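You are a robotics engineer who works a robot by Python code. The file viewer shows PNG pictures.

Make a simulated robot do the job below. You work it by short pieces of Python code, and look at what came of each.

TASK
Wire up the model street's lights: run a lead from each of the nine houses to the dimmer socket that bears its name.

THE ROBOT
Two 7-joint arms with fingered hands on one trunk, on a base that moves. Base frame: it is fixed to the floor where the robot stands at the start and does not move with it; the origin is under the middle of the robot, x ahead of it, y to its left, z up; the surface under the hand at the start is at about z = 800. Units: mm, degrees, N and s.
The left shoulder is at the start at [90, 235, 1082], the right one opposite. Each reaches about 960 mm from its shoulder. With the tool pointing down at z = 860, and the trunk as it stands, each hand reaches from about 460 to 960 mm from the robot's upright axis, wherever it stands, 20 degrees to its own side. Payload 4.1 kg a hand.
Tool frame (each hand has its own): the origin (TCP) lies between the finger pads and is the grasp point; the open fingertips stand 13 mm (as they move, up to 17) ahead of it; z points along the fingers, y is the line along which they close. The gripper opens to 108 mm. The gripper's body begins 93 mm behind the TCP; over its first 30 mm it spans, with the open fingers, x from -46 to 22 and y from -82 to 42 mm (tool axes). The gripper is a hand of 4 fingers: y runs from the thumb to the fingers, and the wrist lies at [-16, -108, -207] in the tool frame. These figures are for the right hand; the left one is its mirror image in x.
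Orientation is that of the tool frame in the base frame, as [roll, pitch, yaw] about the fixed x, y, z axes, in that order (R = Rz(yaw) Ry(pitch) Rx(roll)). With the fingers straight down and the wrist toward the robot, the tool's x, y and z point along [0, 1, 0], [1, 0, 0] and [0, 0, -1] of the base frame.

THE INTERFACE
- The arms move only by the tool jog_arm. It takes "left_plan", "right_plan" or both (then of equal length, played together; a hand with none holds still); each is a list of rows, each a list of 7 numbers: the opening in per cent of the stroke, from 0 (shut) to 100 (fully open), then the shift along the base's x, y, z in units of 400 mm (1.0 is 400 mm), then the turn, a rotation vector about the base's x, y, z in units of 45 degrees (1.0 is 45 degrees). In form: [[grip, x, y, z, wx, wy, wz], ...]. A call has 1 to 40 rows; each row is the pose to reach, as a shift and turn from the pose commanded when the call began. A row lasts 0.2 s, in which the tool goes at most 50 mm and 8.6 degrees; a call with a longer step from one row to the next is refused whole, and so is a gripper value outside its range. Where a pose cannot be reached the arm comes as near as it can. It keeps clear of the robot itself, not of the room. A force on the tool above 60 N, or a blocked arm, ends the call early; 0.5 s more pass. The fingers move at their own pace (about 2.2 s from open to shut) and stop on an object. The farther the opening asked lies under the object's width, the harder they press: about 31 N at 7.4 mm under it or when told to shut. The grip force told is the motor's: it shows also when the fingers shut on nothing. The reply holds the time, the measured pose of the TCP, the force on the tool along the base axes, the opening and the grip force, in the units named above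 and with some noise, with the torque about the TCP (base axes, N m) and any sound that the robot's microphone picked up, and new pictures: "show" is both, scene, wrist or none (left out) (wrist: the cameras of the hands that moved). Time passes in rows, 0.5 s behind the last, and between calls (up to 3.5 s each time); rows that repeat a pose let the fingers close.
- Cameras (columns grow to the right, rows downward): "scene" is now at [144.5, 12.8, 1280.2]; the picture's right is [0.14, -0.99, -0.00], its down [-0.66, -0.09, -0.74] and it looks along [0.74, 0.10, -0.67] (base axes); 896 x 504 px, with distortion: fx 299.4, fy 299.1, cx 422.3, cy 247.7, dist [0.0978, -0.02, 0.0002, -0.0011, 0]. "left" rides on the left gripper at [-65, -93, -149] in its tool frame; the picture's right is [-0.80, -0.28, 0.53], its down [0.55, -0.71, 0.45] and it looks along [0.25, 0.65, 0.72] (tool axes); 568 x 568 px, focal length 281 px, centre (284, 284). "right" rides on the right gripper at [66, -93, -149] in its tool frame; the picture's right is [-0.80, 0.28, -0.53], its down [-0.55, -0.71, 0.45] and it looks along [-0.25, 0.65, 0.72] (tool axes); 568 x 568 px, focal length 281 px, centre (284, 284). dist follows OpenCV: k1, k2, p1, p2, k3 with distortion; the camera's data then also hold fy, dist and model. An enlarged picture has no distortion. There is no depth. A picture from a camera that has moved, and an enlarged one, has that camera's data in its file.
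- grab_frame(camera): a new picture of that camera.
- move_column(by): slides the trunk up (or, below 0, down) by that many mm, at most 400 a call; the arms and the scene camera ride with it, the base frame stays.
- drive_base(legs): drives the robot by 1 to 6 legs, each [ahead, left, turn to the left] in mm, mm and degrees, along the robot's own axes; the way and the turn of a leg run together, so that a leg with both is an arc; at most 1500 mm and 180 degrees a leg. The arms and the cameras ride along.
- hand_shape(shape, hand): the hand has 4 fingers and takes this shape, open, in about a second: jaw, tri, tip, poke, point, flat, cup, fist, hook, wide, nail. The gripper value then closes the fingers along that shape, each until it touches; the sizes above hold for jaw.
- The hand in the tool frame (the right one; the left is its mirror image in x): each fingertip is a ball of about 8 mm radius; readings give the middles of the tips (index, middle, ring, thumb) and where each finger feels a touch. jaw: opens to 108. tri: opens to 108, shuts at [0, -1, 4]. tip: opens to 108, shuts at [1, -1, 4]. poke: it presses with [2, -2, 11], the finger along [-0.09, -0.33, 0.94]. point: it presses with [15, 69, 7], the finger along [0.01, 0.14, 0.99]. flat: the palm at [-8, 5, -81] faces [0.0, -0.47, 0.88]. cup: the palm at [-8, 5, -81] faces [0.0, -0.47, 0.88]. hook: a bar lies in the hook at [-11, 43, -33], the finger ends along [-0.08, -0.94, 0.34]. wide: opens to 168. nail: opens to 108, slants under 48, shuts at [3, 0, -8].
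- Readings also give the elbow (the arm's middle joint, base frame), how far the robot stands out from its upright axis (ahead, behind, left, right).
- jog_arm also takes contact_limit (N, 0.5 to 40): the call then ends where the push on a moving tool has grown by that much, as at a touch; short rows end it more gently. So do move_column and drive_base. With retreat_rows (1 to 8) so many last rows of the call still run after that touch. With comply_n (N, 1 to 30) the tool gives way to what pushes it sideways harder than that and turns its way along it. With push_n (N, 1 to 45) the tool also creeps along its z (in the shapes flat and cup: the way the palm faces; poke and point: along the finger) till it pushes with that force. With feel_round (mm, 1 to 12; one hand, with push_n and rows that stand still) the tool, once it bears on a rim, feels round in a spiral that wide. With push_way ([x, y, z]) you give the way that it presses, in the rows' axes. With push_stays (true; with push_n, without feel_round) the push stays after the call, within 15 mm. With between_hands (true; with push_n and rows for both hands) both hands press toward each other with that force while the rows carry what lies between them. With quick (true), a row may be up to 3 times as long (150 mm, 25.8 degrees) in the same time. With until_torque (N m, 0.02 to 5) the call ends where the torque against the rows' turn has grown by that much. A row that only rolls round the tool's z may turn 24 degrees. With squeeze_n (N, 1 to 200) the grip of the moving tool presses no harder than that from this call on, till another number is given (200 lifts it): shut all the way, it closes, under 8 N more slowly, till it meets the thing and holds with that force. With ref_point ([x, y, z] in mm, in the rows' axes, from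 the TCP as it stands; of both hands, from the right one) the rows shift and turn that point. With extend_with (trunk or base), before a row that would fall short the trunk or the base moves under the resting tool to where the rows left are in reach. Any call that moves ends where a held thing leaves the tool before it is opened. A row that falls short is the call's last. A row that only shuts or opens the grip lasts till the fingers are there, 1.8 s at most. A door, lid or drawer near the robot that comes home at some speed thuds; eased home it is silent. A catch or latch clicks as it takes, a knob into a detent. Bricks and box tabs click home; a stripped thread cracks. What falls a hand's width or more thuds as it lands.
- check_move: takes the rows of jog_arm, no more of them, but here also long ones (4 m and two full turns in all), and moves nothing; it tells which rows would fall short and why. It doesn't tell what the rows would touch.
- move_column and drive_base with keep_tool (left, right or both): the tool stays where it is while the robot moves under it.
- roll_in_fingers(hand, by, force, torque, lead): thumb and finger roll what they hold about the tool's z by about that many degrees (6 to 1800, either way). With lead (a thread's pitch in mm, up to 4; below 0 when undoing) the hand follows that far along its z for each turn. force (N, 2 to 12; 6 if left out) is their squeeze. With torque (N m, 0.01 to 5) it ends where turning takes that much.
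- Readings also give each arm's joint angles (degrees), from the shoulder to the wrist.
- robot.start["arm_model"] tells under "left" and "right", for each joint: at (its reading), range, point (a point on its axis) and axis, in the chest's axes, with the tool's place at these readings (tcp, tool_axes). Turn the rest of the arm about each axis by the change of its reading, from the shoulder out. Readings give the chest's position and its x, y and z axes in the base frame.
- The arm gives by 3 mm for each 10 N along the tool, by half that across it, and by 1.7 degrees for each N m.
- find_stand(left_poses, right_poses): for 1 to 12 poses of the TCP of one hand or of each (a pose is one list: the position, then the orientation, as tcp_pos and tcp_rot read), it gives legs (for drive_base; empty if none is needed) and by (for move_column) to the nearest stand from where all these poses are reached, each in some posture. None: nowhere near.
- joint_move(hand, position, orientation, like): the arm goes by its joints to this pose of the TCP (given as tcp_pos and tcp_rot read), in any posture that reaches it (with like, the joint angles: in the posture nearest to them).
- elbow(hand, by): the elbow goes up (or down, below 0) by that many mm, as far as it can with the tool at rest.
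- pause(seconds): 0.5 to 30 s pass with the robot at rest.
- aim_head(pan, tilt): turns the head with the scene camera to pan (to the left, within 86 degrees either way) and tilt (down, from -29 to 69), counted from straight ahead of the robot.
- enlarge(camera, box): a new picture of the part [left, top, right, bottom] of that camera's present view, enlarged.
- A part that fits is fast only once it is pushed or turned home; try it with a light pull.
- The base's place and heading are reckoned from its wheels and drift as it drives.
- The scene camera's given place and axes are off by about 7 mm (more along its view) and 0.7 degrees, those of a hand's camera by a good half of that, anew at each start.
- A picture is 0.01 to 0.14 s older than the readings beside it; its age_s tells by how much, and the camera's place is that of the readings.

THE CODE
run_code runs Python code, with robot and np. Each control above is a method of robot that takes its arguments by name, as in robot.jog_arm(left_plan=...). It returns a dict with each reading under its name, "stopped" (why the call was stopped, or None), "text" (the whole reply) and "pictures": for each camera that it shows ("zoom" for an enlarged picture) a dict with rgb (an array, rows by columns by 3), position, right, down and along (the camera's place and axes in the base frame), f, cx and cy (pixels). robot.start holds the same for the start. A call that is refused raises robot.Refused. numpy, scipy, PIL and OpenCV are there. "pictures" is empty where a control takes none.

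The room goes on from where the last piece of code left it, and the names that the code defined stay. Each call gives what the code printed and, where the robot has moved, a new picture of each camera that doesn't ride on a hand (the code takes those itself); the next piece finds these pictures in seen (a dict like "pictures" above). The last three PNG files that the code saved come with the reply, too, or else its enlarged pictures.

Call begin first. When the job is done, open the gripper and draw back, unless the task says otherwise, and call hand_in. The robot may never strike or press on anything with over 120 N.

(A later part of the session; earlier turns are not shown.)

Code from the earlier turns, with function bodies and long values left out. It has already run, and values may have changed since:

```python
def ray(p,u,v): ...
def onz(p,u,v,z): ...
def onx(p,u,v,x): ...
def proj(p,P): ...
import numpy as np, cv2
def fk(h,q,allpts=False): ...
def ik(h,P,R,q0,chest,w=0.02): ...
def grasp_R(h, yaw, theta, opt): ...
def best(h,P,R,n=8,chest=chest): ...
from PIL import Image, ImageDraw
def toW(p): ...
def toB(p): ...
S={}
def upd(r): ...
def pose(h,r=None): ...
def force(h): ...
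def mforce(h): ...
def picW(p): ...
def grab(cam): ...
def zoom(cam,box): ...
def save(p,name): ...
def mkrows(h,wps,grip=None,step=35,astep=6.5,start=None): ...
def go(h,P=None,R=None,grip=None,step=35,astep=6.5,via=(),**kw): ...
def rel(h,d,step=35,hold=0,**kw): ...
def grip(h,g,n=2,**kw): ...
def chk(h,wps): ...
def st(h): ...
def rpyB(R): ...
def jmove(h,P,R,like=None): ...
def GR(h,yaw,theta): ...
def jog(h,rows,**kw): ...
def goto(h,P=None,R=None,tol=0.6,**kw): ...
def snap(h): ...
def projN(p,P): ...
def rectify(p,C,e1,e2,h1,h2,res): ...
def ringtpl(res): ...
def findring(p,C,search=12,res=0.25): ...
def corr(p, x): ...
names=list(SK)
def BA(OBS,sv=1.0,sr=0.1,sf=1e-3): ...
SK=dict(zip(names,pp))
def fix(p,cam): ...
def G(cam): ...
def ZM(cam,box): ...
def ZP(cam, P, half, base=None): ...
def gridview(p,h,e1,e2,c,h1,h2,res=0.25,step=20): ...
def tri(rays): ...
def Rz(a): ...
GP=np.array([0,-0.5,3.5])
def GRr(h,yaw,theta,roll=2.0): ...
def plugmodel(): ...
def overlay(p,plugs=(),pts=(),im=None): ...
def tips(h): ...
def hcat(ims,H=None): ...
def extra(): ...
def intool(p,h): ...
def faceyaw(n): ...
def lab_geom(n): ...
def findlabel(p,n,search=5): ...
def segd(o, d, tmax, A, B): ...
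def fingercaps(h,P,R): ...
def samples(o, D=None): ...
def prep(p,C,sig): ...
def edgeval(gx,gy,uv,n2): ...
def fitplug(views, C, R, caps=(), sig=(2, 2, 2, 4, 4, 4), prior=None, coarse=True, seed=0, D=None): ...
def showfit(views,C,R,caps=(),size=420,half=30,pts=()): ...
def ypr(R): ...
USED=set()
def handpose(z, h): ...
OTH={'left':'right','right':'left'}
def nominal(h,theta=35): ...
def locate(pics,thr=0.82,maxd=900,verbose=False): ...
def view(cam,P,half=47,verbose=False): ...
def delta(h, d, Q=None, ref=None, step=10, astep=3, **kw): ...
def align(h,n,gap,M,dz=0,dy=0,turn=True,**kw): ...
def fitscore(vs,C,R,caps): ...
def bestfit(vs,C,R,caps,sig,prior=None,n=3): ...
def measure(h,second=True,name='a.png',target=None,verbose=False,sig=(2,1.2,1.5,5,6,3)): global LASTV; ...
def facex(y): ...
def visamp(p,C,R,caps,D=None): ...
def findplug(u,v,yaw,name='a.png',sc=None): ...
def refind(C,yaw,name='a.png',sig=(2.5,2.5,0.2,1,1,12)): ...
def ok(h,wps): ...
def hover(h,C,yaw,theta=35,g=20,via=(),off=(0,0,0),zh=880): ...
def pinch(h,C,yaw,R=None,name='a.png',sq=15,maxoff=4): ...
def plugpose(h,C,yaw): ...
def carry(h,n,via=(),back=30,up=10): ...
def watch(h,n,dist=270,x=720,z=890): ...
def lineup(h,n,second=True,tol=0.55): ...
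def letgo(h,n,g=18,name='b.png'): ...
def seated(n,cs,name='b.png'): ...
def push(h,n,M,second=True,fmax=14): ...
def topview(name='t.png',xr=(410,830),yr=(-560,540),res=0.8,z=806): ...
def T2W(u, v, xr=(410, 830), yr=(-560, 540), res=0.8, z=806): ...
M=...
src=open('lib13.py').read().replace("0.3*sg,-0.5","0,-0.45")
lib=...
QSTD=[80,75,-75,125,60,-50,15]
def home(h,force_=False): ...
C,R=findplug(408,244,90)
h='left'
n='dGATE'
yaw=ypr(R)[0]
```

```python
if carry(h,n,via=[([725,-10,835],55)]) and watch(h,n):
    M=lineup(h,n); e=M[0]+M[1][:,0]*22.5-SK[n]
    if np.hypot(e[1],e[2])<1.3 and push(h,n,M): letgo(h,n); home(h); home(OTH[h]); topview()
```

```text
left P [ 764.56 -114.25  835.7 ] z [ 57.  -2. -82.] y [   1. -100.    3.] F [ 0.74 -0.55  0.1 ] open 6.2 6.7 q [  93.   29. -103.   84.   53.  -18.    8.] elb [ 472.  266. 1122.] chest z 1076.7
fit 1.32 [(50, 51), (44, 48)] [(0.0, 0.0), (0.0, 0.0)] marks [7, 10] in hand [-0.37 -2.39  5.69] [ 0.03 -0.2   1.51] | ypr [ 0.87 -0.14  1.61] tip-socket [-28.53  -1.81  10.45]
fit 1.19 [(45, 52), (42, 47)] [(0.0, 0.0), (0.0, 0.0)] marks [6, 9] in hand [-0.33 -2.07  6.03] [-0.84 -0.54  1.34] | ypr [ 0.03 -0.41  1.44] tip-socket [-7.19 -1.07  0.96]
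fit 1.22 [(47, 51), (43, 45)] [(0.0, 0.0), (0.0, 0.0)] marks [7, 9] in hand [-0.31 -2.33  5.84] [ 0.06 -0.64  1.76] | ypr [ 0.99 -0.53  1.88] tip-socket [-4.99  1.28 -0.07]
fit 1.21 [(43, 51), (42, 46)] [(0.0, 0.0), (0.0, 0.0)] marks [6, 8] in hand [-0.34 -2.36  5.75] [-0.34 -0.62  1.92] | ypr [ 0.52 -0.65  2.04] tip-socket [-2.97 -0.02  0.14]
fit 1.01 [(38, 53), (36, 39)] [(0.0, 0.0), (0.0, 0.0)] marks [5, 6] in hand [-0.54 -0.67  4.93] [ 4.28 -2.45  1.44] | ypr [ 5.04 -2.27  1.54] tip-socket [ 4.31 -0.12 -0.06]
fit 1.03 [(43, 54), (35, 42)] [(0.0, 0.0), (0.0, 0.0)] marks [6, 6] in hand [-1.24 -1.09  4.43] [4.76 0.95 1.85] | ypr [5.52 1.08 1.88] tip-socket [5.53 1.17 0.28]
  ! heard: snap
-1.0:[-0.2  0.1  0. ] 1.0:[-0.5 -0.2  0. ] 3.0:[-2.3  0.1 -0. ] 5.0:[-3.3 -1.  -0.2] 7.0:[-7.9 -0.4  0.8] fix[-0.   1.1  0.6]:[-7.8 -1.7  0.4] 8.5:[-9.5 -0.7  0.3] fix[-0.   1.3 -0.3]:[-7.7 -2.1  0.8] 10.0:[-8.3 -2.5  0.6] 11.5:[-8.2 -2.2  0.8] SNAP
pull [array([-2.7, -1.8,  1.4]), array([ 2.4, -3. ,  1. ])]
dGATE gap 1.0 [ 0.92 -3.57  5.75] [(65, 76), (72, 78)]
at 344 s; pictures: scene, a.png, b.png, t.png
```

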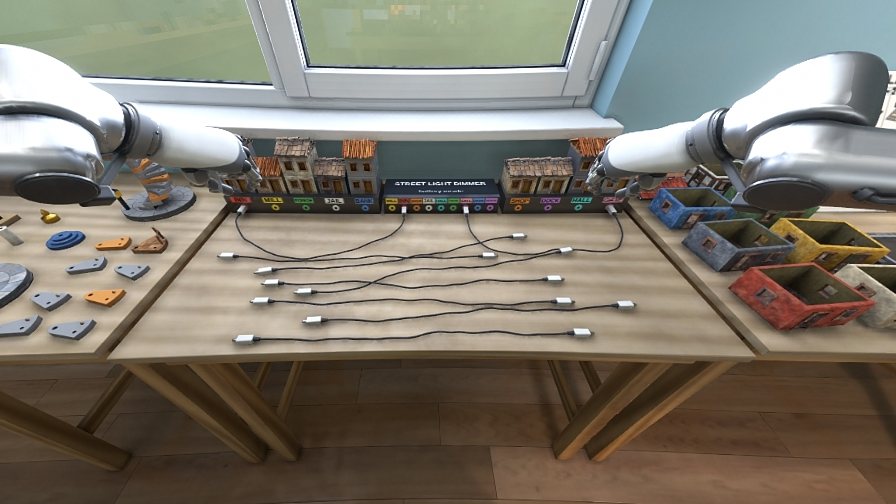

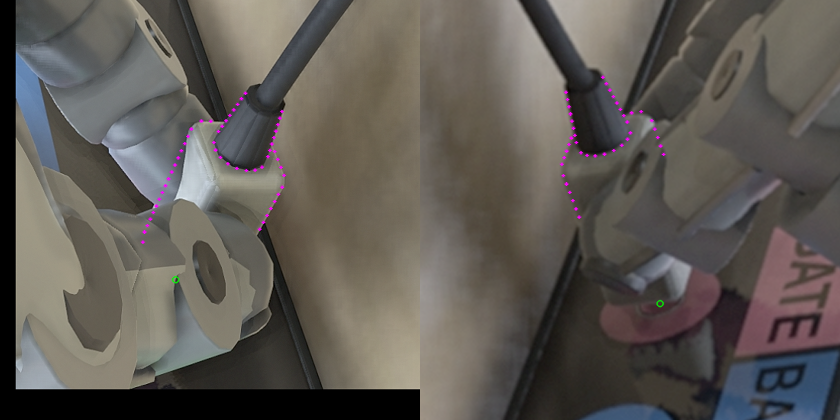

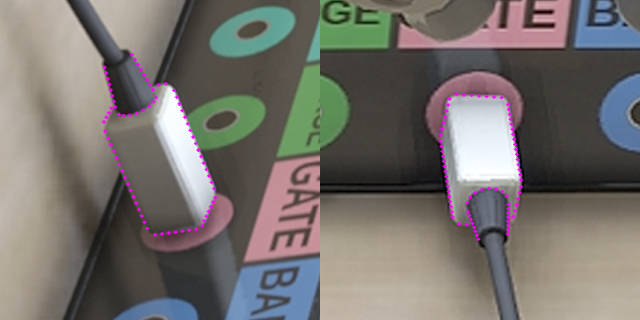

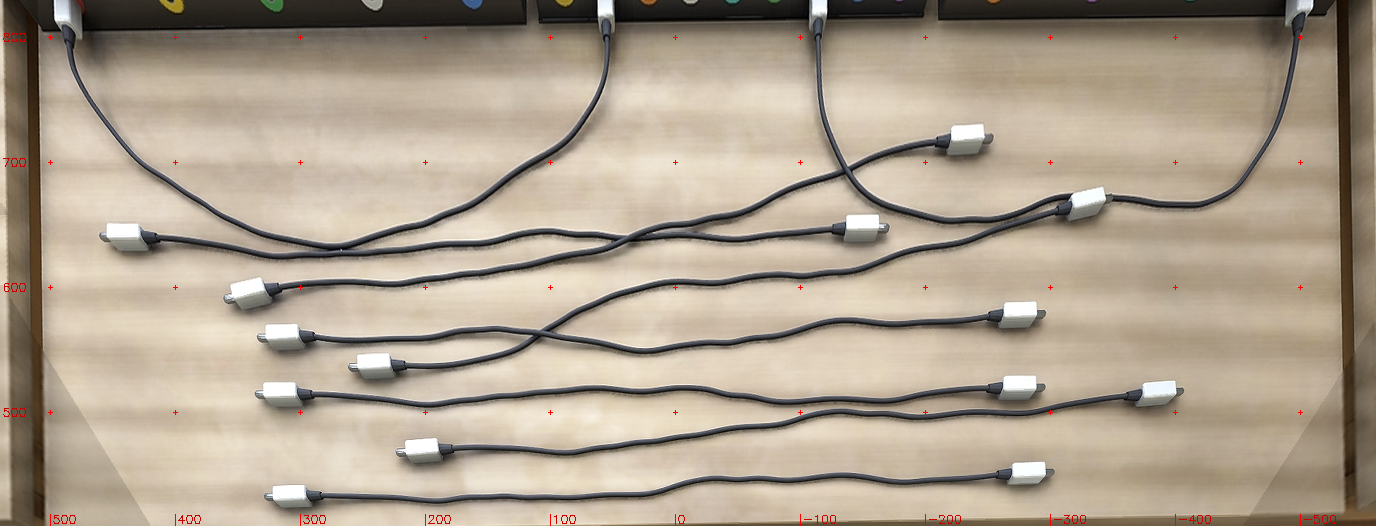

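```python
go('left',[735,130,885],GR('left',0,35)); go('right',[735,-230,885],GR('right',0,35)); upd(robot.pause(seconds=.5))
seated('dGATE',['left','right','scene'],'a.png'); seated('dINN',['left','right','scene'],'b.png')
```

```text
dGATE gap 1.04 [ 0.65 -3.91  3.23] [(61, 77), (65, 76), (74, 78)]
dINN gap 0.45 [ 0.85 -2.45 -3.42] [(65, 76), (59, 77), (63, 78)]
at 348 s; pictures: scene, a.png, b.png
```

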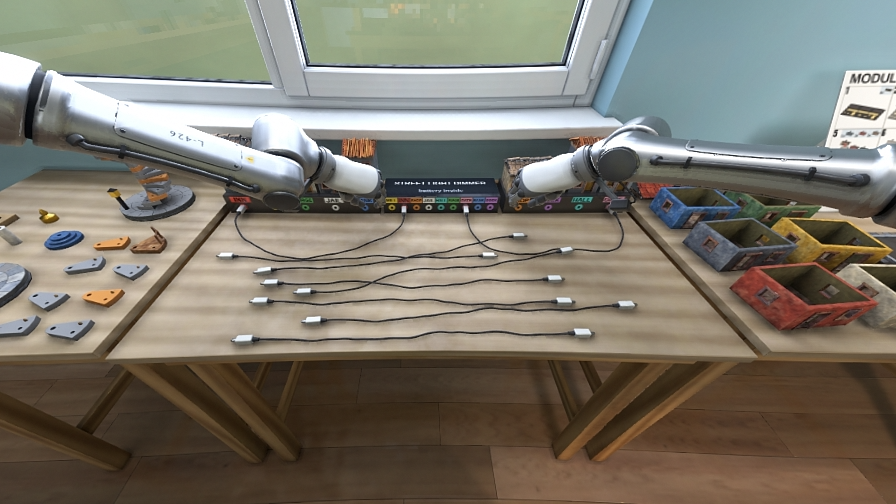

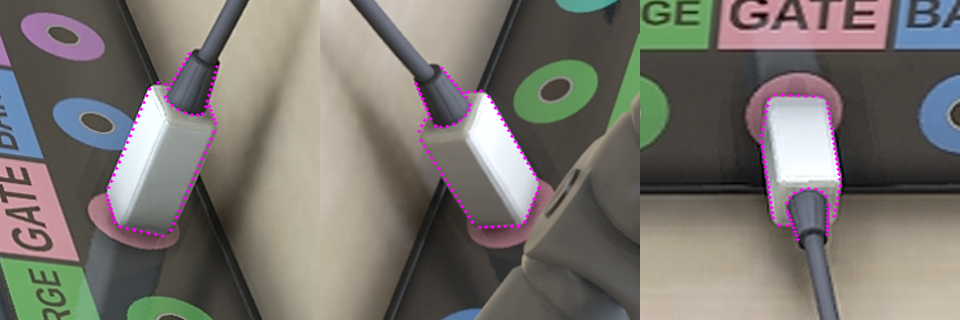

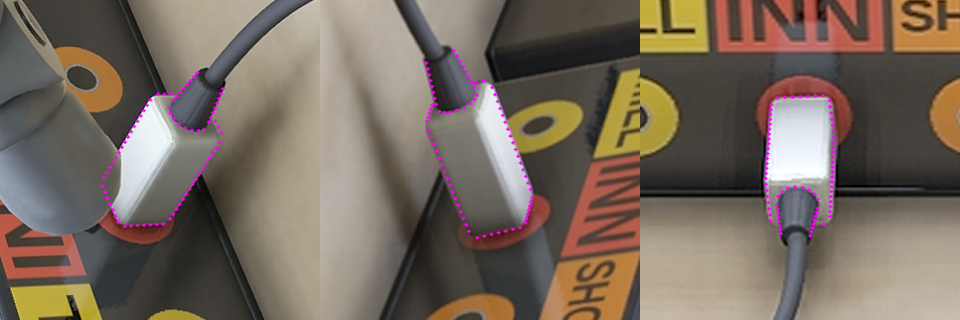

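```python
src=open('lib13.py').read()
src=src.replace("""    if snap and -mforce(h)[0]<7:
        r=rel(h,ax*1.2,step=3,hold=3); log.append(f'+:{mforce(h).round(1)}')
""","""    if snap:
        for i in range(4):
            r=rel(h,ax*1.2,step=3,hold=3); log.append(f'+:{mforce(h).round(1)}')
            if -mforce(h)[0]>11.5 and i>0 or -mforce(h)[0]>14: break
""")
open('lib13.py','w').write(src); exec(src)
lib=r'''
def letgo(h,n,g=18,name='b.png'):
    ax=Rz(faceyaw(n))[:,0]; log=[]
    for i in range(7):
        F=mforce(h)
        if F[0]>-2.5: break
        s=float(np.clip((-F[0]-1)/3.2,0.6,3)); lat=np.clip(np.array([0,F[1],F[2]])*0.25,-.5,.5)
        rel(h,-ax*s+lat,step=3,hold=2); log.append(mforce(h).round(1))
    print('ease',log[-1:])
    grip(h,g,n=3)
    r=rel(h,[-10,0,20],step=6,contact_limit=4)
    if r['stopped']: st(h); print(S.get(h+'_touch')); return False
    rel(h,[-40,0,50]); USED.add(n)
    return seated(n,[OTH[h],'scene'],name)
def repush(h,n,g=18):
    ax=Rz(faceyaw(n))[:,0]; Rg=GRr(h,faceyaw(n),35); Pg=SK[n]-ax*14.5-Rg@np.array([0,-1.2,4.5])
    go(h,Pg+[-45,0,65],Rg,grip=g); goto(h,Pg+[-10,0,20],Rg,tol=1.5,step=20)
    z=view(h,SK[n]-ax*13); P2,R2=handpose(z,h); print('marks',z['n'],Pg-P2)
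    r=rel(h,Pg-P2,step=4,contact_limit=3)
    if r['stopped']: st(h); print(S.get(h+'_touch')); return False
    grip(h,0,n=4,squeeze_n=15); print(S[h+'_opening'],mforce(h))
    for i in range(8):
        F=mforce(h); r=rel(h,ax*1.3+np.clip(np.array([0,F[1],F[2]])*0.25,-.5,.5),step=3,hold=3); print(mforce(h),end=' ')
        if -mforce(h)[0]>11.5: break
    return letgo(h,n,g)
'''
open('lib15.py','w').write(lib); exec(lib)
repush('right','dGATE')
```

```text
marks 8 [ 10.9   -0.31 -19.31]
7.9 [ 0.93 -0.47  0.27]
[-0.23 -1.69  2.65] [-1.06 -2.87  1.52] [-3.18 -1.2   1.05] [-4.7  -0.76  1.07] [-7.26 -1.02  1.32] [-9.8  -0.42  1.12] [-9.92  0.14  0.03] [-12.65  -0.54   0.18] ease [array([-2.1,  0.1,  0. ])]
dGATE gap 0.32 [0.77 1.67 1.4 ] [(50, 77), (64, 78)]
at 372 s; pictures: scene, b.png
```

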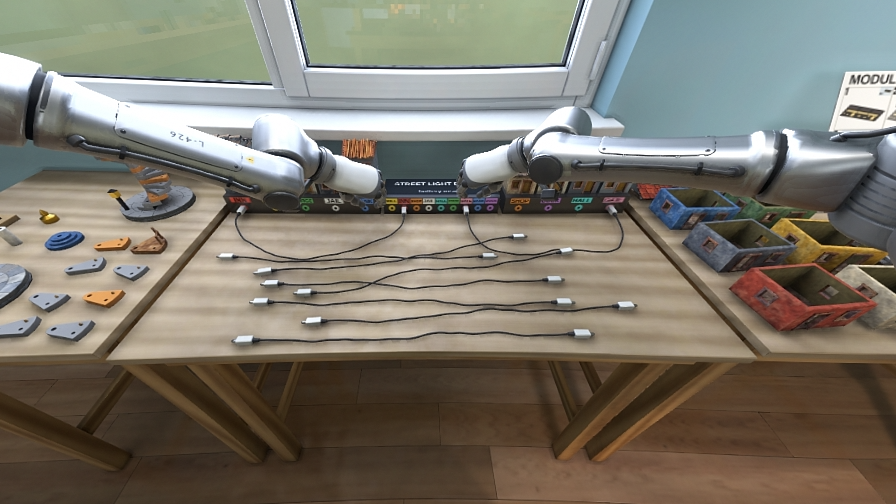

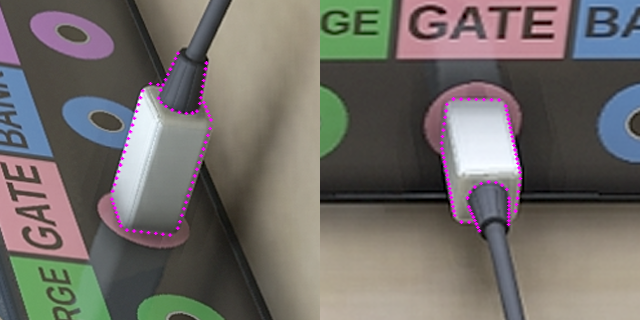

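```python
lib=r'''
def watch(h,n,dist=270,x=720,z=890):
    o=OTH[h]; y=max(SK[n][1]+dist,-120) if o=='left' else min(SK[n][1]-dist,120)
    w=(np.array([x,y,z]),GR(o,0,35))
    if not ok(o,[w]): return False
    go(o,*w); upd(robot.pause(seconds=.5)); return True
def merge(files,out):
    save(hcat([np.array(Image.open(f)) for f in files],300),out)
import os
def finish(h,n,via,g=18,**kw):
    if not(carry(h,n,via=via,**kw) and watch(h,n)): return False
    global M
    M=lineup(h,n); e=M[0]+M[1][:,0]*22.5-SK[n]
    if np.hypot(e[1],e[2])>1.3: print('not lined up'); return False
    if not push(h,n,M): return False
    r=letgo(h,n,g)
    if n not in USED: return False
    home(h); home(OTH[h]); merge(['p.png','b.png'],'m.png'); os.remove('a.png'); os.remove('p.png'); os.remove('b.png'); topview()
    return r
def take(h,C,yaw,**kw):
    return hover(h,C,yaw,**kw) and pinch(h,C,yaw,name='p.png')
'''
open('lib16.py','w').write(lib); exec(lib)
home('left'); home('right')
C,R=refind(T2W(966,139),-88,name=None)
h='right'; n='hHALL'
if take(h,C,ypr(R)[0]): print(finish(h,n,[([715,-340,835],-75)]))
```

```text
plug [ 714.11 -229.75  808.96] ypr [-84.74   1.47  -0.29] score 0.64 [(83, 90)] 30
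right P [ 714.6  -227.85  840.2 ] z [  8. -57. -82.] y [100.   9.   4.] F [-0.03 -0.31  0.3 ] open 20.1 0.0 q [ 74.  48. -83. 106.  32. -92.  62.] elb [ 422. -430. 1053.] chest z 1074.0
own view: score 0.56 [(79, 84)] plug moved [-0.5   0.87  0.01] [-85.8    0.88  -0.26] plug-pinch [  0.13   0.67 -27.56]
STOPPED right stopped in row 9 (right hand): the force on the tool changed by as much as was asked; the commanded pose now lies on the row's line, as far along as the tool got
tips at [np.float64(809.0), np.float64(809.7)] [None, None, None, [-7.3, -19.4, 12.4]]
opening 6.2 7.2
right P [ 715.21 -225.28  824.  ] z [  8. -57. -82.] y [100.   9.   4.] F [-0.19  0.31  0.4 ] open 6.2 7.7 q [ 72.  48. -83. 106.  31. -92.  63.] elb [ 421. -427. 1040.] chest z 1074.0
right P [ 767.35 -404.18  838.1 ] z [ 58.   3. -82.] y [  1. 100.   4.] F [ 0.2  -0.53 -0.1 ] open 7.2 6.3 q [  99.   64. -147.   74.   38.   42.   13.] elb [ 367. -486. 1192.] chest z 1073.0
fit 1.24 [(43, 49), (56, 60)] [(0.0, 0.0), (0.0, 0.0)] marks [4, 8] in hand [-0.6  -0.3   8.15] [-1.87  0.15  0.35] | ypr [-2.19  0.26  0.48] tip-socket [-25.28   1.21   9.56]
fit 1.18 [(38, 46), (57, 61)] [(0.0, 0.0), (0.0, 0.0)] marks [3, 8] in hand [-1.07  0.26  9.03] [-3.05  0.13  0.38] | ypr [-1.36  0.12  0.6 ] tip-socket [-7.17  3.85 -0.64]
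fit 1.20 [(40, 47), (54, 60)] [(0.0, 0.0), (0.0, 0.0)] marks [3, 8] in hand [-0.97  0.08  8.49] [-2.67  0.1   0.38] | ypr [-1.01  0.03  0.65] tip-socket [-3.37 -0.12 -0.16]
fit 1.15 [(42, 51), (41, 45)] [(0.01, 0.1), (0.01, 0.2)] marks [3, 8] in hand [ 0.7  -0.42  7.09] [ 1.86  3.2  -0.42] | ypr [ 3.75  3.25 -0.05] tip-socket [ 6.06 -0.33  0.08]
  ! heard: snap
-1.4:[ 0.1  0.  -0.3] 0.6:[-0.1 -0.   0. ] 2.6:[-0.9  0.8  0. ] 4.6:[-2.2  1.   0.1] 6.6:[-3.7  0.4  0.5] 8.6:[-6.   0.5  0.7] 10.1:[-6.8  0.7  0.9] 11.6:[-9.3  1.3  0.9] fix[ 0.   1.  -0.8]:[-9.5 -0.   1.8] 13.1:[-7.9  0.4  1.5] 14.6:[-7.9  0.7  1.9] +:[-10.4   0.7   2.2] +:[-12.7   1.8   2.2] SNAP
ease [array([-0.5, -0.3,  0.9])]
hHALL gap -0.95 [ 0.84 -1.51  1.81] [(69, 77), (75, 76)]
posture [ 135.7   86.7 -148.9  110.   -56.3   13.8  120.4]
right P [ 619.4  -328.91  990.8 ] z [ 52. -24. -82.] y [42. 91.  0.] F [-0.3   0.79  0.  ] open 17.6 0.0 q [ 77.  95. -74. 131.  70. -39.  -7.] elb [ 203. -595. 1184.] chest z 1074.0
True
at 434 s; pictures: scene, m.png, t.png
```

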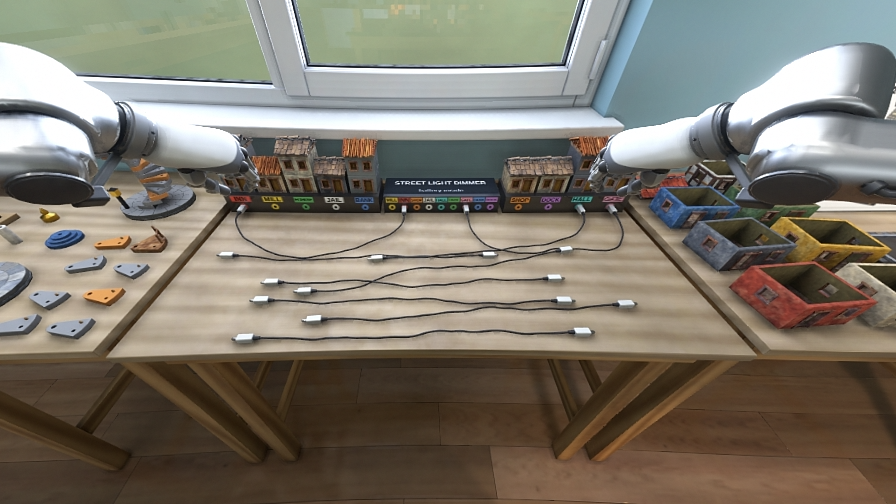

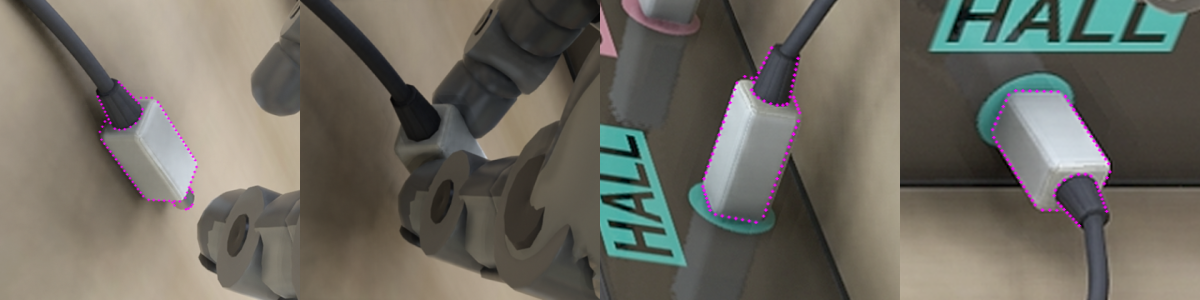

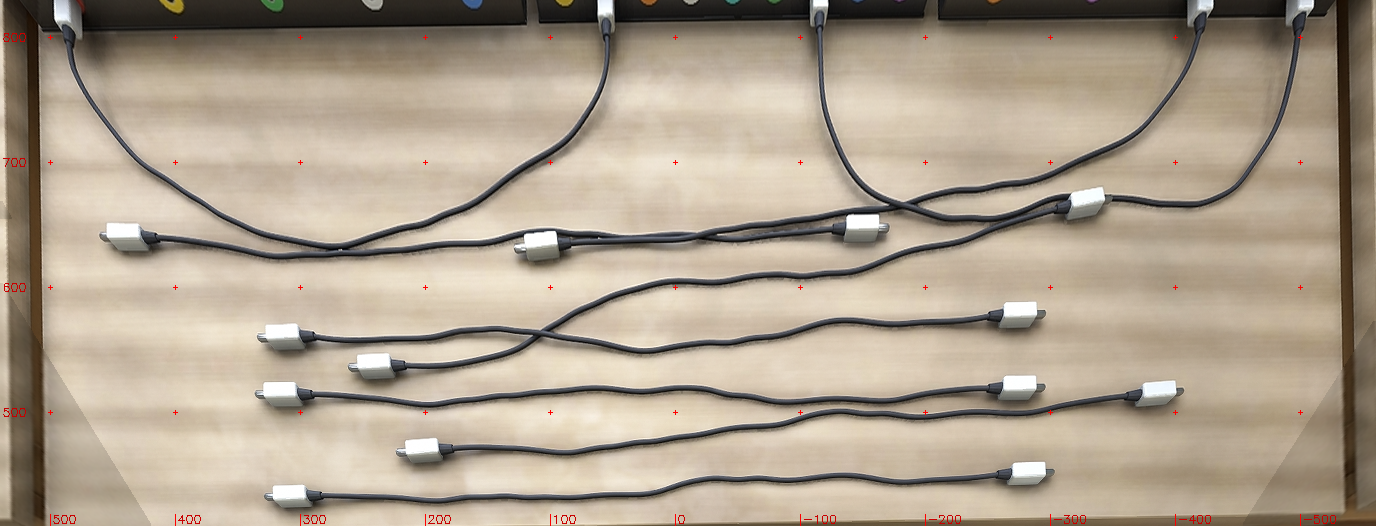

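```python
def checkmap():
    out={}
    for b in ([215,160,385,256],[370,160,520,244],[490,150,650,240]):
        z=ZM('scene',b)
        for n in names:
            f=findlabel(z,n)
            if f and f[1]>0.85: out[n]=(f[2]-f[3])[1:].round(1)
    print(' '.join(f'{k}{v}' for k,v in out.items()))
checkmap()
C,R=refind(T2W(126,237),90,name=None)
h='left'; n='hFORGE'
if take(h,C,ypr(R)[0]): print(finish(h,n,[([690,445,860],75),([755,435,875],30),([760,350,860],5)]))
```

```text
hINN[-0.5 -0.1] hMILL[-0.4 -0.1] hFORGE[-0.3 -0.1] hJAIL[-0.3  0.1] hBANK[-0.2 -0.1] dMILL[-0.3  0.7] dINN[-0.2  0.6] dSHOP[-0.2  0.6] dJAIL[-0.1  0.6] dHALL[-0.   0.6] dFORGE[0.  0.6] dGATE[0.1 0.6] dBANK[0.1 0.6] dDOCK[0.2 0.6] hSHOP[-0.8 -0.5] hDOCK[-0.3  0.3] hHALL[0.6 1.1] hGATE[1.6 1.8]
plug [637.3  435.09 808.99] ypr [88.69  0.63  0.21] score 0.60 [(81, 88)] 19
left P [636.91 432.86 840.1 ] z [  4.  57. -82.] y [100.  -2.   3.] F [-0.72  0.1  -0.4 ] open 22.3 0.2 q [  88.   78. -114.  120.   30.  -69.   73.] elb [ 299.  541. 1172.] chest z 1073.6
own view: score 0.59 [(80, 84)] plug moved [ 0.2  -0.54  0.21] [89.    0.66  0.4 ] plug-pinch [ -0.04  -0.45 -27.89]
STOPPED left stopped in row 8 (left hand): the force on the tool changed by as much as was asked; the commanded pose now lies on the row's line, as far along as the tool got
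tips at [np.float64(809.3), np.float64(810.0)] [None, None, None, [-2.6, -21.7, 14.3]]
opening 8.2 15.8
left P [638.19 432.28 824.6 ] z [  4.  57. -82.] y [100.  -2.   3.] F [-0.13 -1.26 -0.2 ] open 9.5 6.4 q [  86.   78. -114.  120.   28.  -69.   74.] elb [ 302.  543. 1160.] chest z 1073.6
left P [758.71 313.32 836.  ] z [ 57.  -2. -82.] y [   1. -100.    4.] F [ 0.09 -0.04 -0.2 ] open 7.9 6.7 q [  93.   68. -127.   83.   20.   27.   26.] elb [ 354.  498. 1175.] chest z 1072.7
fit 1.17 [(41, 52), (48, 53)] [(0.0, 0.0), (0.0, 0.0)] marks [3, 9] in hand [-1.35  0.    5.47] [-0.23 -1.53  1.57] | ypr [ 0.56 -1.83  1.33] tip-socket [-30.3   -0.76  11.17]
fit 1.13 [(52, 56), (41, 49)] [(0.0, 0.0), (0.0, 0.0)] marks [2, 8] in hand [-2.01 -0.33  4.76] [ 0.35 -1.64  1.78] | ypr [ 1.65 -0.09  1.53] tip-socket [-8.66  0.39  0.79]
fit 1.11 [(50, 54), (45, 50)] [(0.0, 0.0), (0.0, 0.0)] marks [2, 8] in hand [-2.07 -0.17  4.96] [ 0.27 -1.53  1.94] | ypr [1.51 0.07 1.66] tip-socket [-3.28 -1.94 -0.46]
fit 1.04 [(42, 52), (34, 49)] [(0.0, 0.0), (0.0, 0.0)] marks [3, 7] in hand [-1.88  0.36  5.45] [-0.29 -1.74  1.78] | ypr [ 1.03 -0.19  1.58] tip-socket [-3.08  0.14 -0.43]
fit 1.07 [(45, 54), (34, 43)] [(0.0, 0.0), (0.0, 0.2)] marks [4, 8] in hand [-2.99  1.45  3.28] [ 3.9  -4.78  1.35] | ypr [ 5.22 -2.58  1.22] tip-socket [4.46 0.48 0.22]
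fit 1.07 [(45, 56), (34, 44)] [(0.0, 0.0), (0.0, 0.1)] marks [3, 8] in hand [-3.33  1.26  2.92] [ 4.37 -2.41  1.56] | ypr [ 5.63 -0.09  1.48] tip-socket [5.39 0.87 0.11]
  ! heard: snap
-1.1:[ 0.2 -0.  -0.1] 0.9:[-0.2  0.1 -0.1] 2.9:[-1.8  0.9  0.6] 4.9:[-2.6  1.6  1.2] 6.9:[-4.9 -0.2  1. ] 8.9:[-9.1 -0.   1.8] fix[-0.   1.1  0.7]:[-8.5 -0.1  1.8] 10.4:[-8.8 -0.2  1.1] 11.9:[-10.5   0.4   1.4] fix[-0.   1.3  0. ]:[-8.8 -0.5  1.8] +:[-7.7 -0.5  1.5] +:[-8.9  0.4  2. ] +:[-11.3  -0.2   2.2] +:[-13.9   1.    1.8] SNAP
ease [array([-0.5, -0.6,  1.2])]
hFORGE gap 1.1 [-1.19 -3.23  1.08] [(70, 76), (76, 76)]
posture [ 134.6   87.3 -148.6  109.6  -52.9   13.5  116.3]
left P [619.92 330.42 989.3 ] z [ 52.  24. -82.] y [ 42. -91.  -0.] F [-0.59  0.15 -0.7 ] open 20.1 0.0 q [ 79.  96. -75. 130.  72. -38. -10.] elb [ 198.  584. 1185.] chest z 1071.3
False
at 492 s; pictures: scene, m.png, t.png
```

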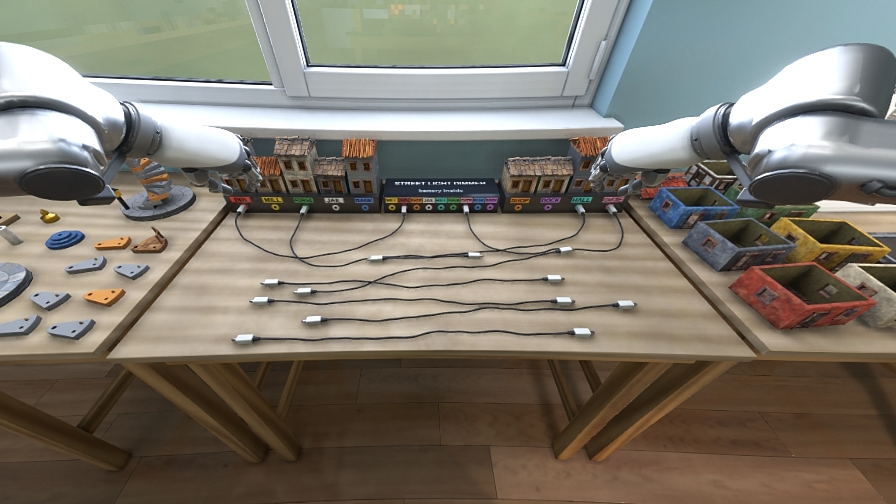

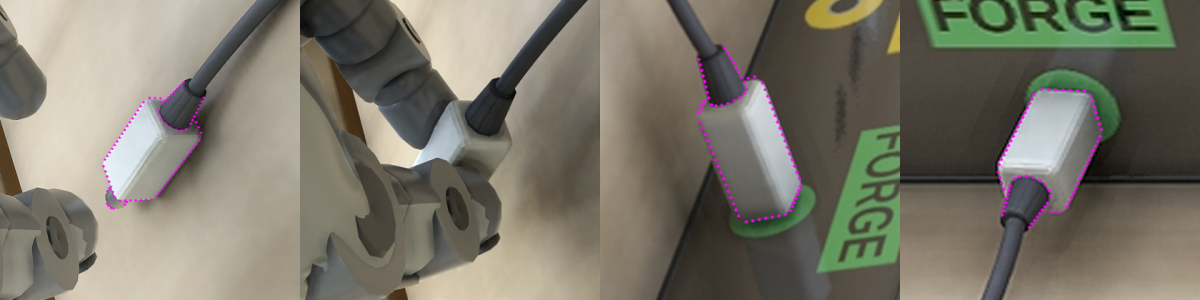

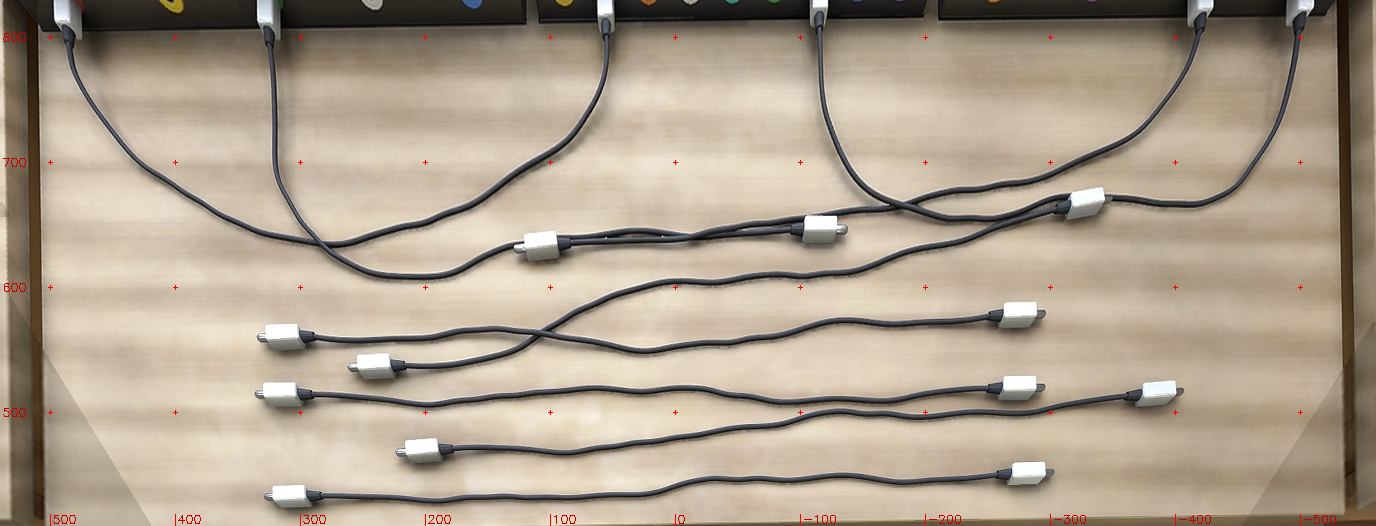

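```python
lib=r'''
BLK={'L':names[:5],'D':names[5:14],'R':names[14:]}
if 'SK0' not in globals(): SK0={k:v.copy() for k,v in SK.items()}; YAW={'L':1.0,'D':0.98,'R':-0.1}
def blk(n): return [k for k in BLK if n in BLK[k]][0]
def faceyaw(n): return YAW[blk(n)]
def facex(y):
    l=sorted((SK[n][1],SK[n][0]) for n in names); return np.interp(y,[a for a,b in l],[b for a,b in l])
def remap():
    out=[]
    for k,b in zip('LDR',([215,160,385,256],[370,160,520,244],[490,150,650,240])):
        z=ZM('scene',b); A=[];B=[]
        for n in BLK[k]:
            f=findlabel(z,n,search=7)
            if f and f[1]>0.85: A.append(SK[n][:2]); B.append(onz(z,*f[0],f[3][2])[:2])
        if len(A)<3: out.append(f'{k}: only {len(A)}'); continue
        A=np.array(A);B=np.array(B);a=A.mean(0);b=B.mean(0)
        th=np.degrees(np.arctan2(sum(p[0]*q[1]-p[1]*q[0] for p,q in zip(A-a,B-b)),((A-a)*(B-b)).sum())); Q=Rz(th)[:2,:2]
        res=np.abs((A-a)@Q.T+b-B).max()
        for n in BLK[k]: SK[n]=np.r_[Q@(SK[n][:2]-a)+b,SK[n][2]]
        YAW[k]+=th
        out.append(f'{k}: total {(SK[BLK[k][0]]-SK0[BLK[k][0]])[:2].round(1)}..{(SK[BLK[k][-1]]-SK0[BLK[k][-1]])[:2].round(1)} yaw {YAW[k]:.2f} res {res:.2f}')
    print('; '.join(out))
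'''
open('lib17.py','w').write(lib); exec(lib)
remap(); remap()
for n_ in ['hINN','hFORGE','dINN','dGATE','hHALL','hGATE']: seated(n_,['scene'],None)
save(hcat([ZM('scene',[345,230,425,275])['rgb'],ZM('scene',[440,230,520,275])['rgb']],400),'a.png')
```

```text
L: total [-0.1 -0.2]..[ 0.1 -0.2] yaw 1.05 res 0.23; D: total [1. 0.]..[1.1 0. ] yaw 0.99 res 0.11; R: total [-0.5 -0.6]..[ 3.1 -0.5] yaw 0.77 res 0.08
L: total [-0.1 -0.2]..[ 0.1 -0.2] yaw 1.05 res 0.23; D: total [1.1 0. ]..[1.1 0. ] yaw 0.99 res 0.11; R: total [-0.5 -0.5]..[ 3.1 -0.5] yaw 0.76 res 0.08
hINN gap -0.11 [ 2.13  0.17 -0.26] [(72, 76)]
hFORGE gap 2.21 [-0.82 -2.26 -1.6 ] [(75, 77)]
dINN gap 1.38 [ 0.3  -1.43 -7.23] [(73, 78)]
dGATE gap -0.26 [0.96 1.29 4.01] [(73, 78)]
hHALL gap 0.46 [ 0.88 -1.21  2.85] [(75, 76)]
hGATE gap 0.65 [-0.89 -0.94  2.2 ] [(76, 76)]
at 492 s; pictures: a.png
```

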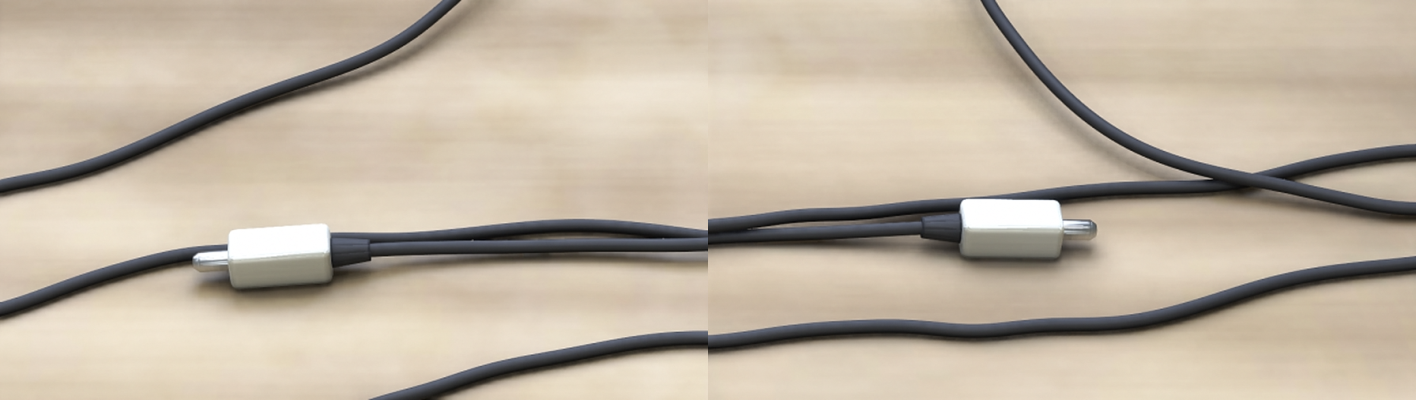

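```python
lib=r'''
def sweep(h,A,B,yaw,theta=35,g=3):
    Rg=GRr(h,yaw,theta); P=np.array([A[0],A[1],812.])-Rg@GP
    if not ok(h,[(P+[0,0,60],Rg),(P,Rg),(P+[B[0]-A[0],B[1]-A[1],0],Rg)]): return False
    go(h,P+[0,0,70],Rg,grip=g); goto(h,P+[0,0,22],Rg,tol=2,step=20)
    r=rel(h,[0,0,-17],step=6,contact_limit=3)
    if not r['stopped']: r=rel(h,[0,0,-9],step=1,contact_limit=2.5)
    print('tips at',[t.round(1) for t in tips(h)])
    r=rel(h,[B[0]-A[0],B[1]-A[1],0.3],step=4,contact_limit=5); print(force(h))
    d=np.array([A[0]-B[0],A[1]-B[1],0.]); d/=np.linalg.norm(d)
    rel(h,d*5+[0,0,3],step=5); rel(h,[0,0,60],step=20)
    return True
'''
open('lib18.py','w').write(lib); exec(lib)
sweep('left',(598,170),(652,170),0); home('left'); topview()
```

```text
STOPPED left stopped in row 9 (left hand): the force on the tool changed by as much as was asked; the commanded pose now lies on the row's line, as far along as the tool got
tips at [array([596.5, 160.8, 809.2]), array([596.3, 180.2, 810.6])]
[-0.73  0.33 -0.6 ]
at 507 s; pictures: scene, t.png
```

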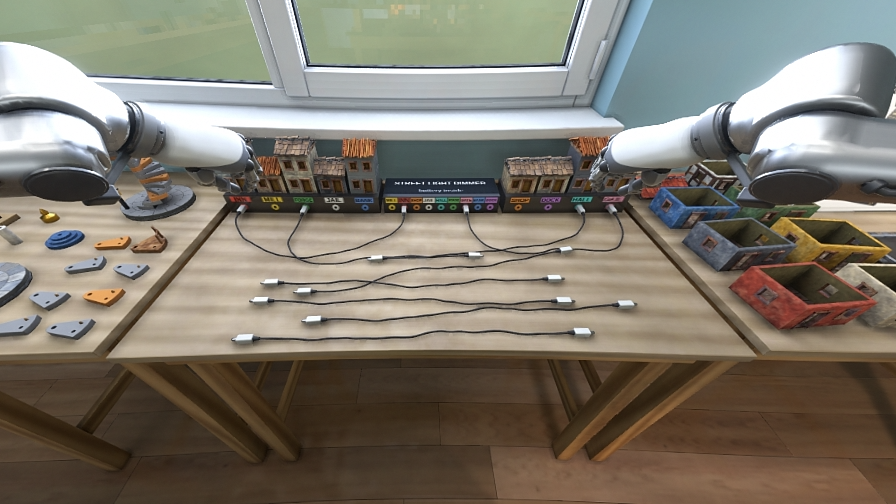

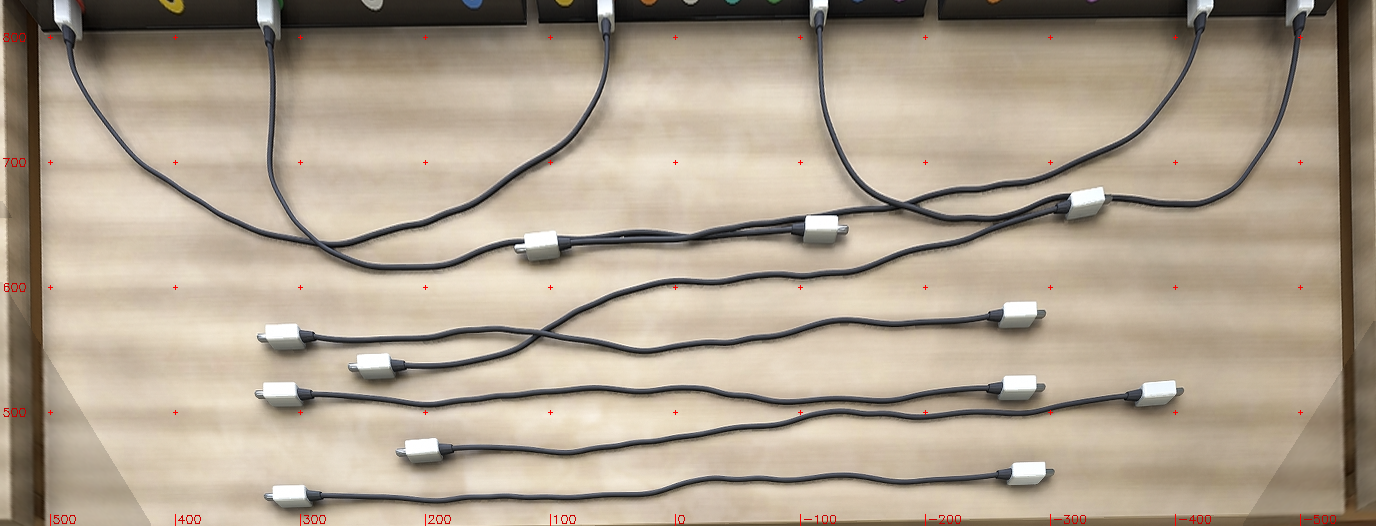

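```python
C,R=refind(T2W(541,245),94,name=None)
h='left'; n='dHALL'
print(take(h,C,ypr(R)[0],g=30))
```

```text
plug [630.75 106.25 808.96] ypr [96.58  0.35 -0.  ] score 0.55 [(71, 92)] 19
left P [631.76 103.53 838.3 ] z [ -3.  57. -82.] y [99. 11.  4.] F [ 0.14 -0.17  0.3 ] open 30.3 0.0 q [  95.   35. -102.  112.   57. -102.   95.] elb [ 464.  298. 1144.] chest z 1067.3
own view: score 0.57 [(82, 84)] plug moved [-0.42 -1.46  0.1 ] [95.98  0.68  0.51] plug-pinch [ -1.16  -2.   -27.25]
STOPPED left stopped in row 8 (left hand): the force on the tool changed by as much as was asked; the commanded pose now lies on the row's line, as far along as the tool got
tips at [np.float64(809.9), np.float64(810.9)] [[-2.3, 7.7, 4.3], None, None, [-2.4, -4.2, 2.1]]
opening 0.0 15.7
left P [629.75 103.22 824.6 ] z [ -4.  57. -82.] y [99. 11.  4.] F [-0.07 -0.41 -1.  ] open 0.0 6.5 q [  94.   34. -102.  112.   56. -102.   96.] elb [ 467.  302. 1129.] chest z 1067.2
False
at 519 s; pictures: scene, p.png
```

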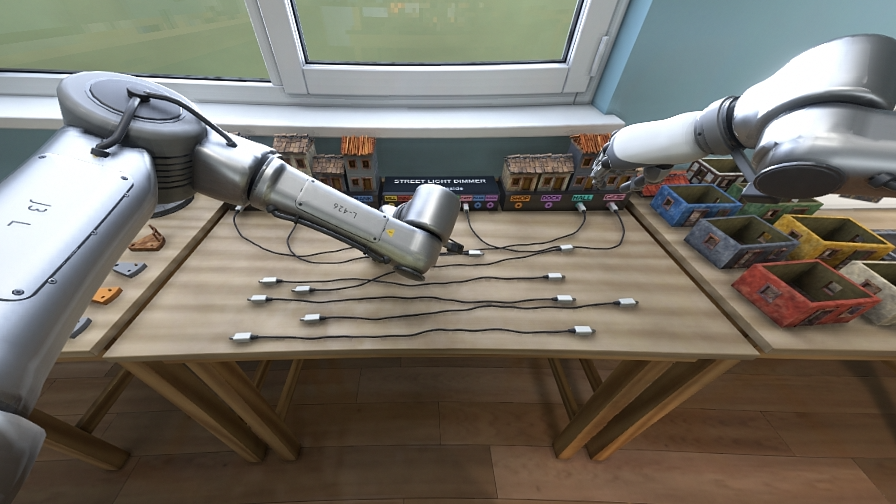

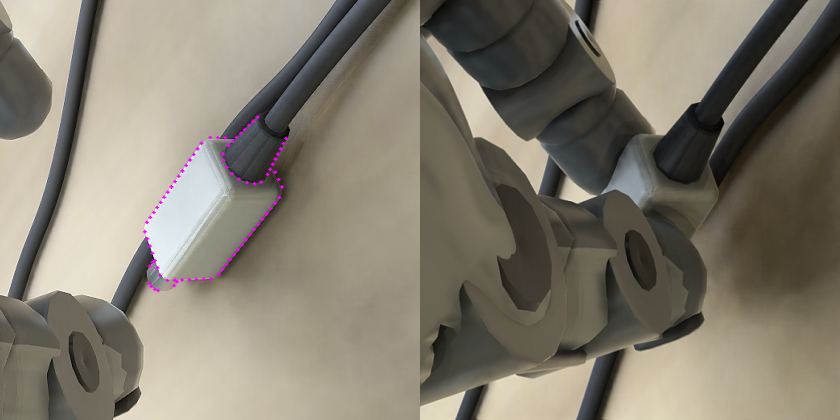

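```python
print(S['left_fingertips'],S.get('left_touch'))
go('right',[600,-280,900],GR('right',35,35)); upd(robot.pause(seconds=.5)); print(S['left_fingertips'],S.get('left_touch'),S['left_opening'],S['left_finger_force'])
P,Rh=pose(h); a=ZP('right',P,47); b=ZP('left',P,47)
save(hcat([a['rgb'],b['rgb']]),'a.png')
```

```text
[[-2.9, 11.3, 6.1], [9.9, -2.9, -63.4], [26.9, -3.9, -70.8], [-0.1, -11.8, 3.7]] [[-1.8, 6.1, 5.1], None, None, [-1.3, -6.3, 4.6]]
[[-0.7, 9.9, 5.5], [9.1, -2.9, -62.9], [26.9, -3.9, -70.8], [0.2, -13.8, 4.5]] [[-0.8, 5.6, 4.9], None, None, [0.1, -7.8, 3.0]] 0.0 6.9
at 523 s; pictures: scene, a.png
```

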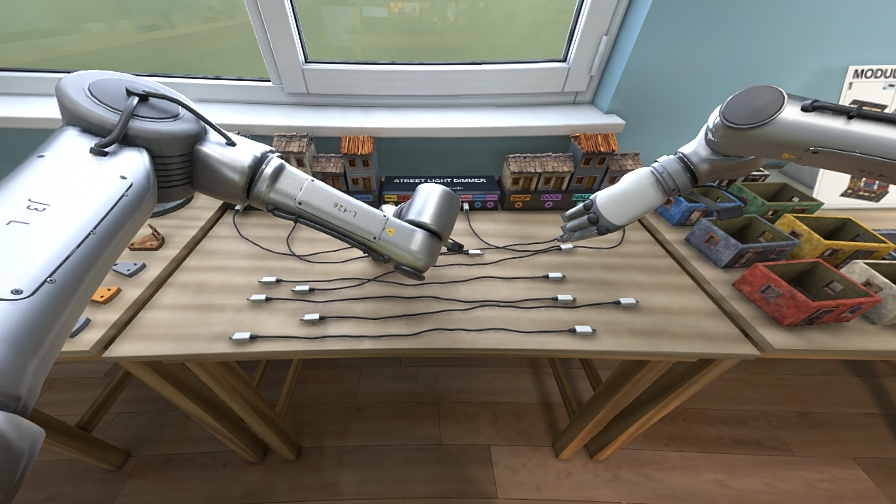

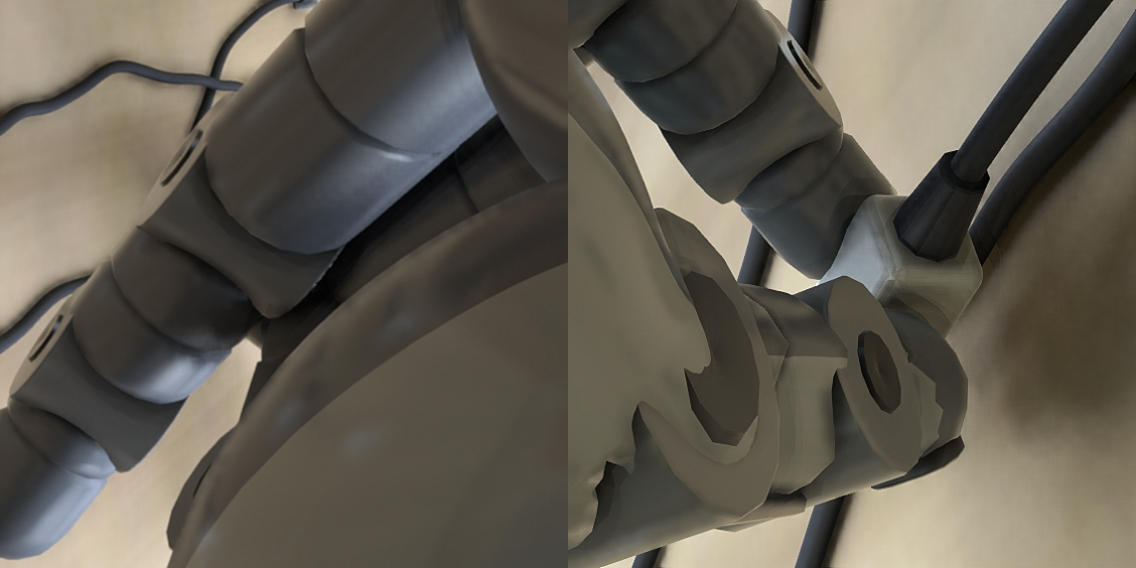

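```python
src=open('lib16.py').read().replace("os.remove('b.png'); topview()","os.remove('b.png'); remap(); topview()"); open('lib16.py','w').write(src); exec(src)
src=open('lib10.py').read().replace("return S[h+'_opening']>3","t=S[h+'_fingertips']; return t[0][1]-t[3][1]>19"); open('lib10.py','w').write(src); exec(src)
go('right',[680,-330,900],GR('right',0,35))
print(finish(h,n,[([715,55,845],70),([750,-10,845],30)]))
```

```text
left P [766.87 -48.85 836.6 ] z [ 57.  -2. -82.] y [   2. -100.    4.] F [-0.15 -0.81  0.1 ] open 0.0 6.6 q [  97.   36. -114.   88.   39.   -8.   26.] elb [ 462.  308. 1156.] chest z 1068.2
fit 1.22 [(45, 52), (49, 52)] [(0.0, 0.0), (0.0, 0.0)] marks [7, 9] in hand [ 0.01 -1.73  7.6 ] [ 1.81 -1.78  0.91] | ypr [ 2.85 -1.8   1.  ] tip-socket [-26.01  -0.22   8.99]
fit 1.10 [(42, 52), (48, 50)] [(0.0, 0.0), (0.0, 0.0)] marks [8, 7] in hand [-0.11 -1.74  7.52] [ 1.66 -2.03  1.51] | ypr [ 1.02 -0.25  1.76] tip-socket [-7.5   0.39 -0.02]
fit 1.10 [(42, 51), (49, 50)] [(0.0, 0.0), (0.0, 0.0)] marks [8, 6] in hand [ 0.02 -1.8   7.7 ] [ 1.48 -2.05  2.12] | ypr [ 0.85 -0.28  2.41] tip-socket [-4.14  0.35  0.09]
fit 0.99 [(36, 50), (38, 40)] [(0.0, 0.2), (0.0, 0.2)] marks [8, 3] in hand [-0.95 -0.44  6.3 ] [ 8.33 -2.76  2.5 ] | ypr [ 7.43 -0.73  2.87] tip-socket [5.03 0.73 0.14]
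fit 0.97 [(40, 52), (31, 41)] [(0.0, 0.0), (0.0, 0.0)] marks [8, 3] in hand [-1.1  -0.49  5.9 ] [ 6.61 -1.99  3.4 ] | ypr [5.54 0.03 3.61] tip-socket [7.57 1.33 0.15]
  ! heard: snap
-2.1:[ 0.1  0.  -0. ] -0.1:[-0.7  0.2 -0.4] 1.9:[-1.1  0.1  0.2] 3.9:[-2.3  1.3  0.2] 5.9:[-4.   0.4  0.2] 7.9:[-5.2  3.4  1.6] 9.4:[-9.2  2.1  0.4] fix[-0.   1.3  0.1]:[-9.4  0.5  1. ] 10.9:[-9.2 -0.2  0.8] fix[-0.   1.3 -0. ]:[-6.8 -1.9  0.4] 12.4:[-7.9 -1.4  0.4] +:[-9.  -0.7  0.5] +:[-11.1  -0.2   1.5] +:[-11.9   0.   -0.4] SNAP
ease [array([-2. , -0.9, -0.5])]
dHALL gap 0.11 [1.33 0.27 9.56] [(62, 76), (74, 78)]
L: total [-0.5 -0.4]..[-0.1 -0.4] yaw 1.07 res 0.37; D: total [0.9 0.1]..[0.7 0.1] yaw 0.94 res 0.20; R: total [-0.8 -0.3]..[ 2.8 -0.2] yaw 0.79 res 0.09
True
at 568 s; pictures: scene, m.png, t.png
```

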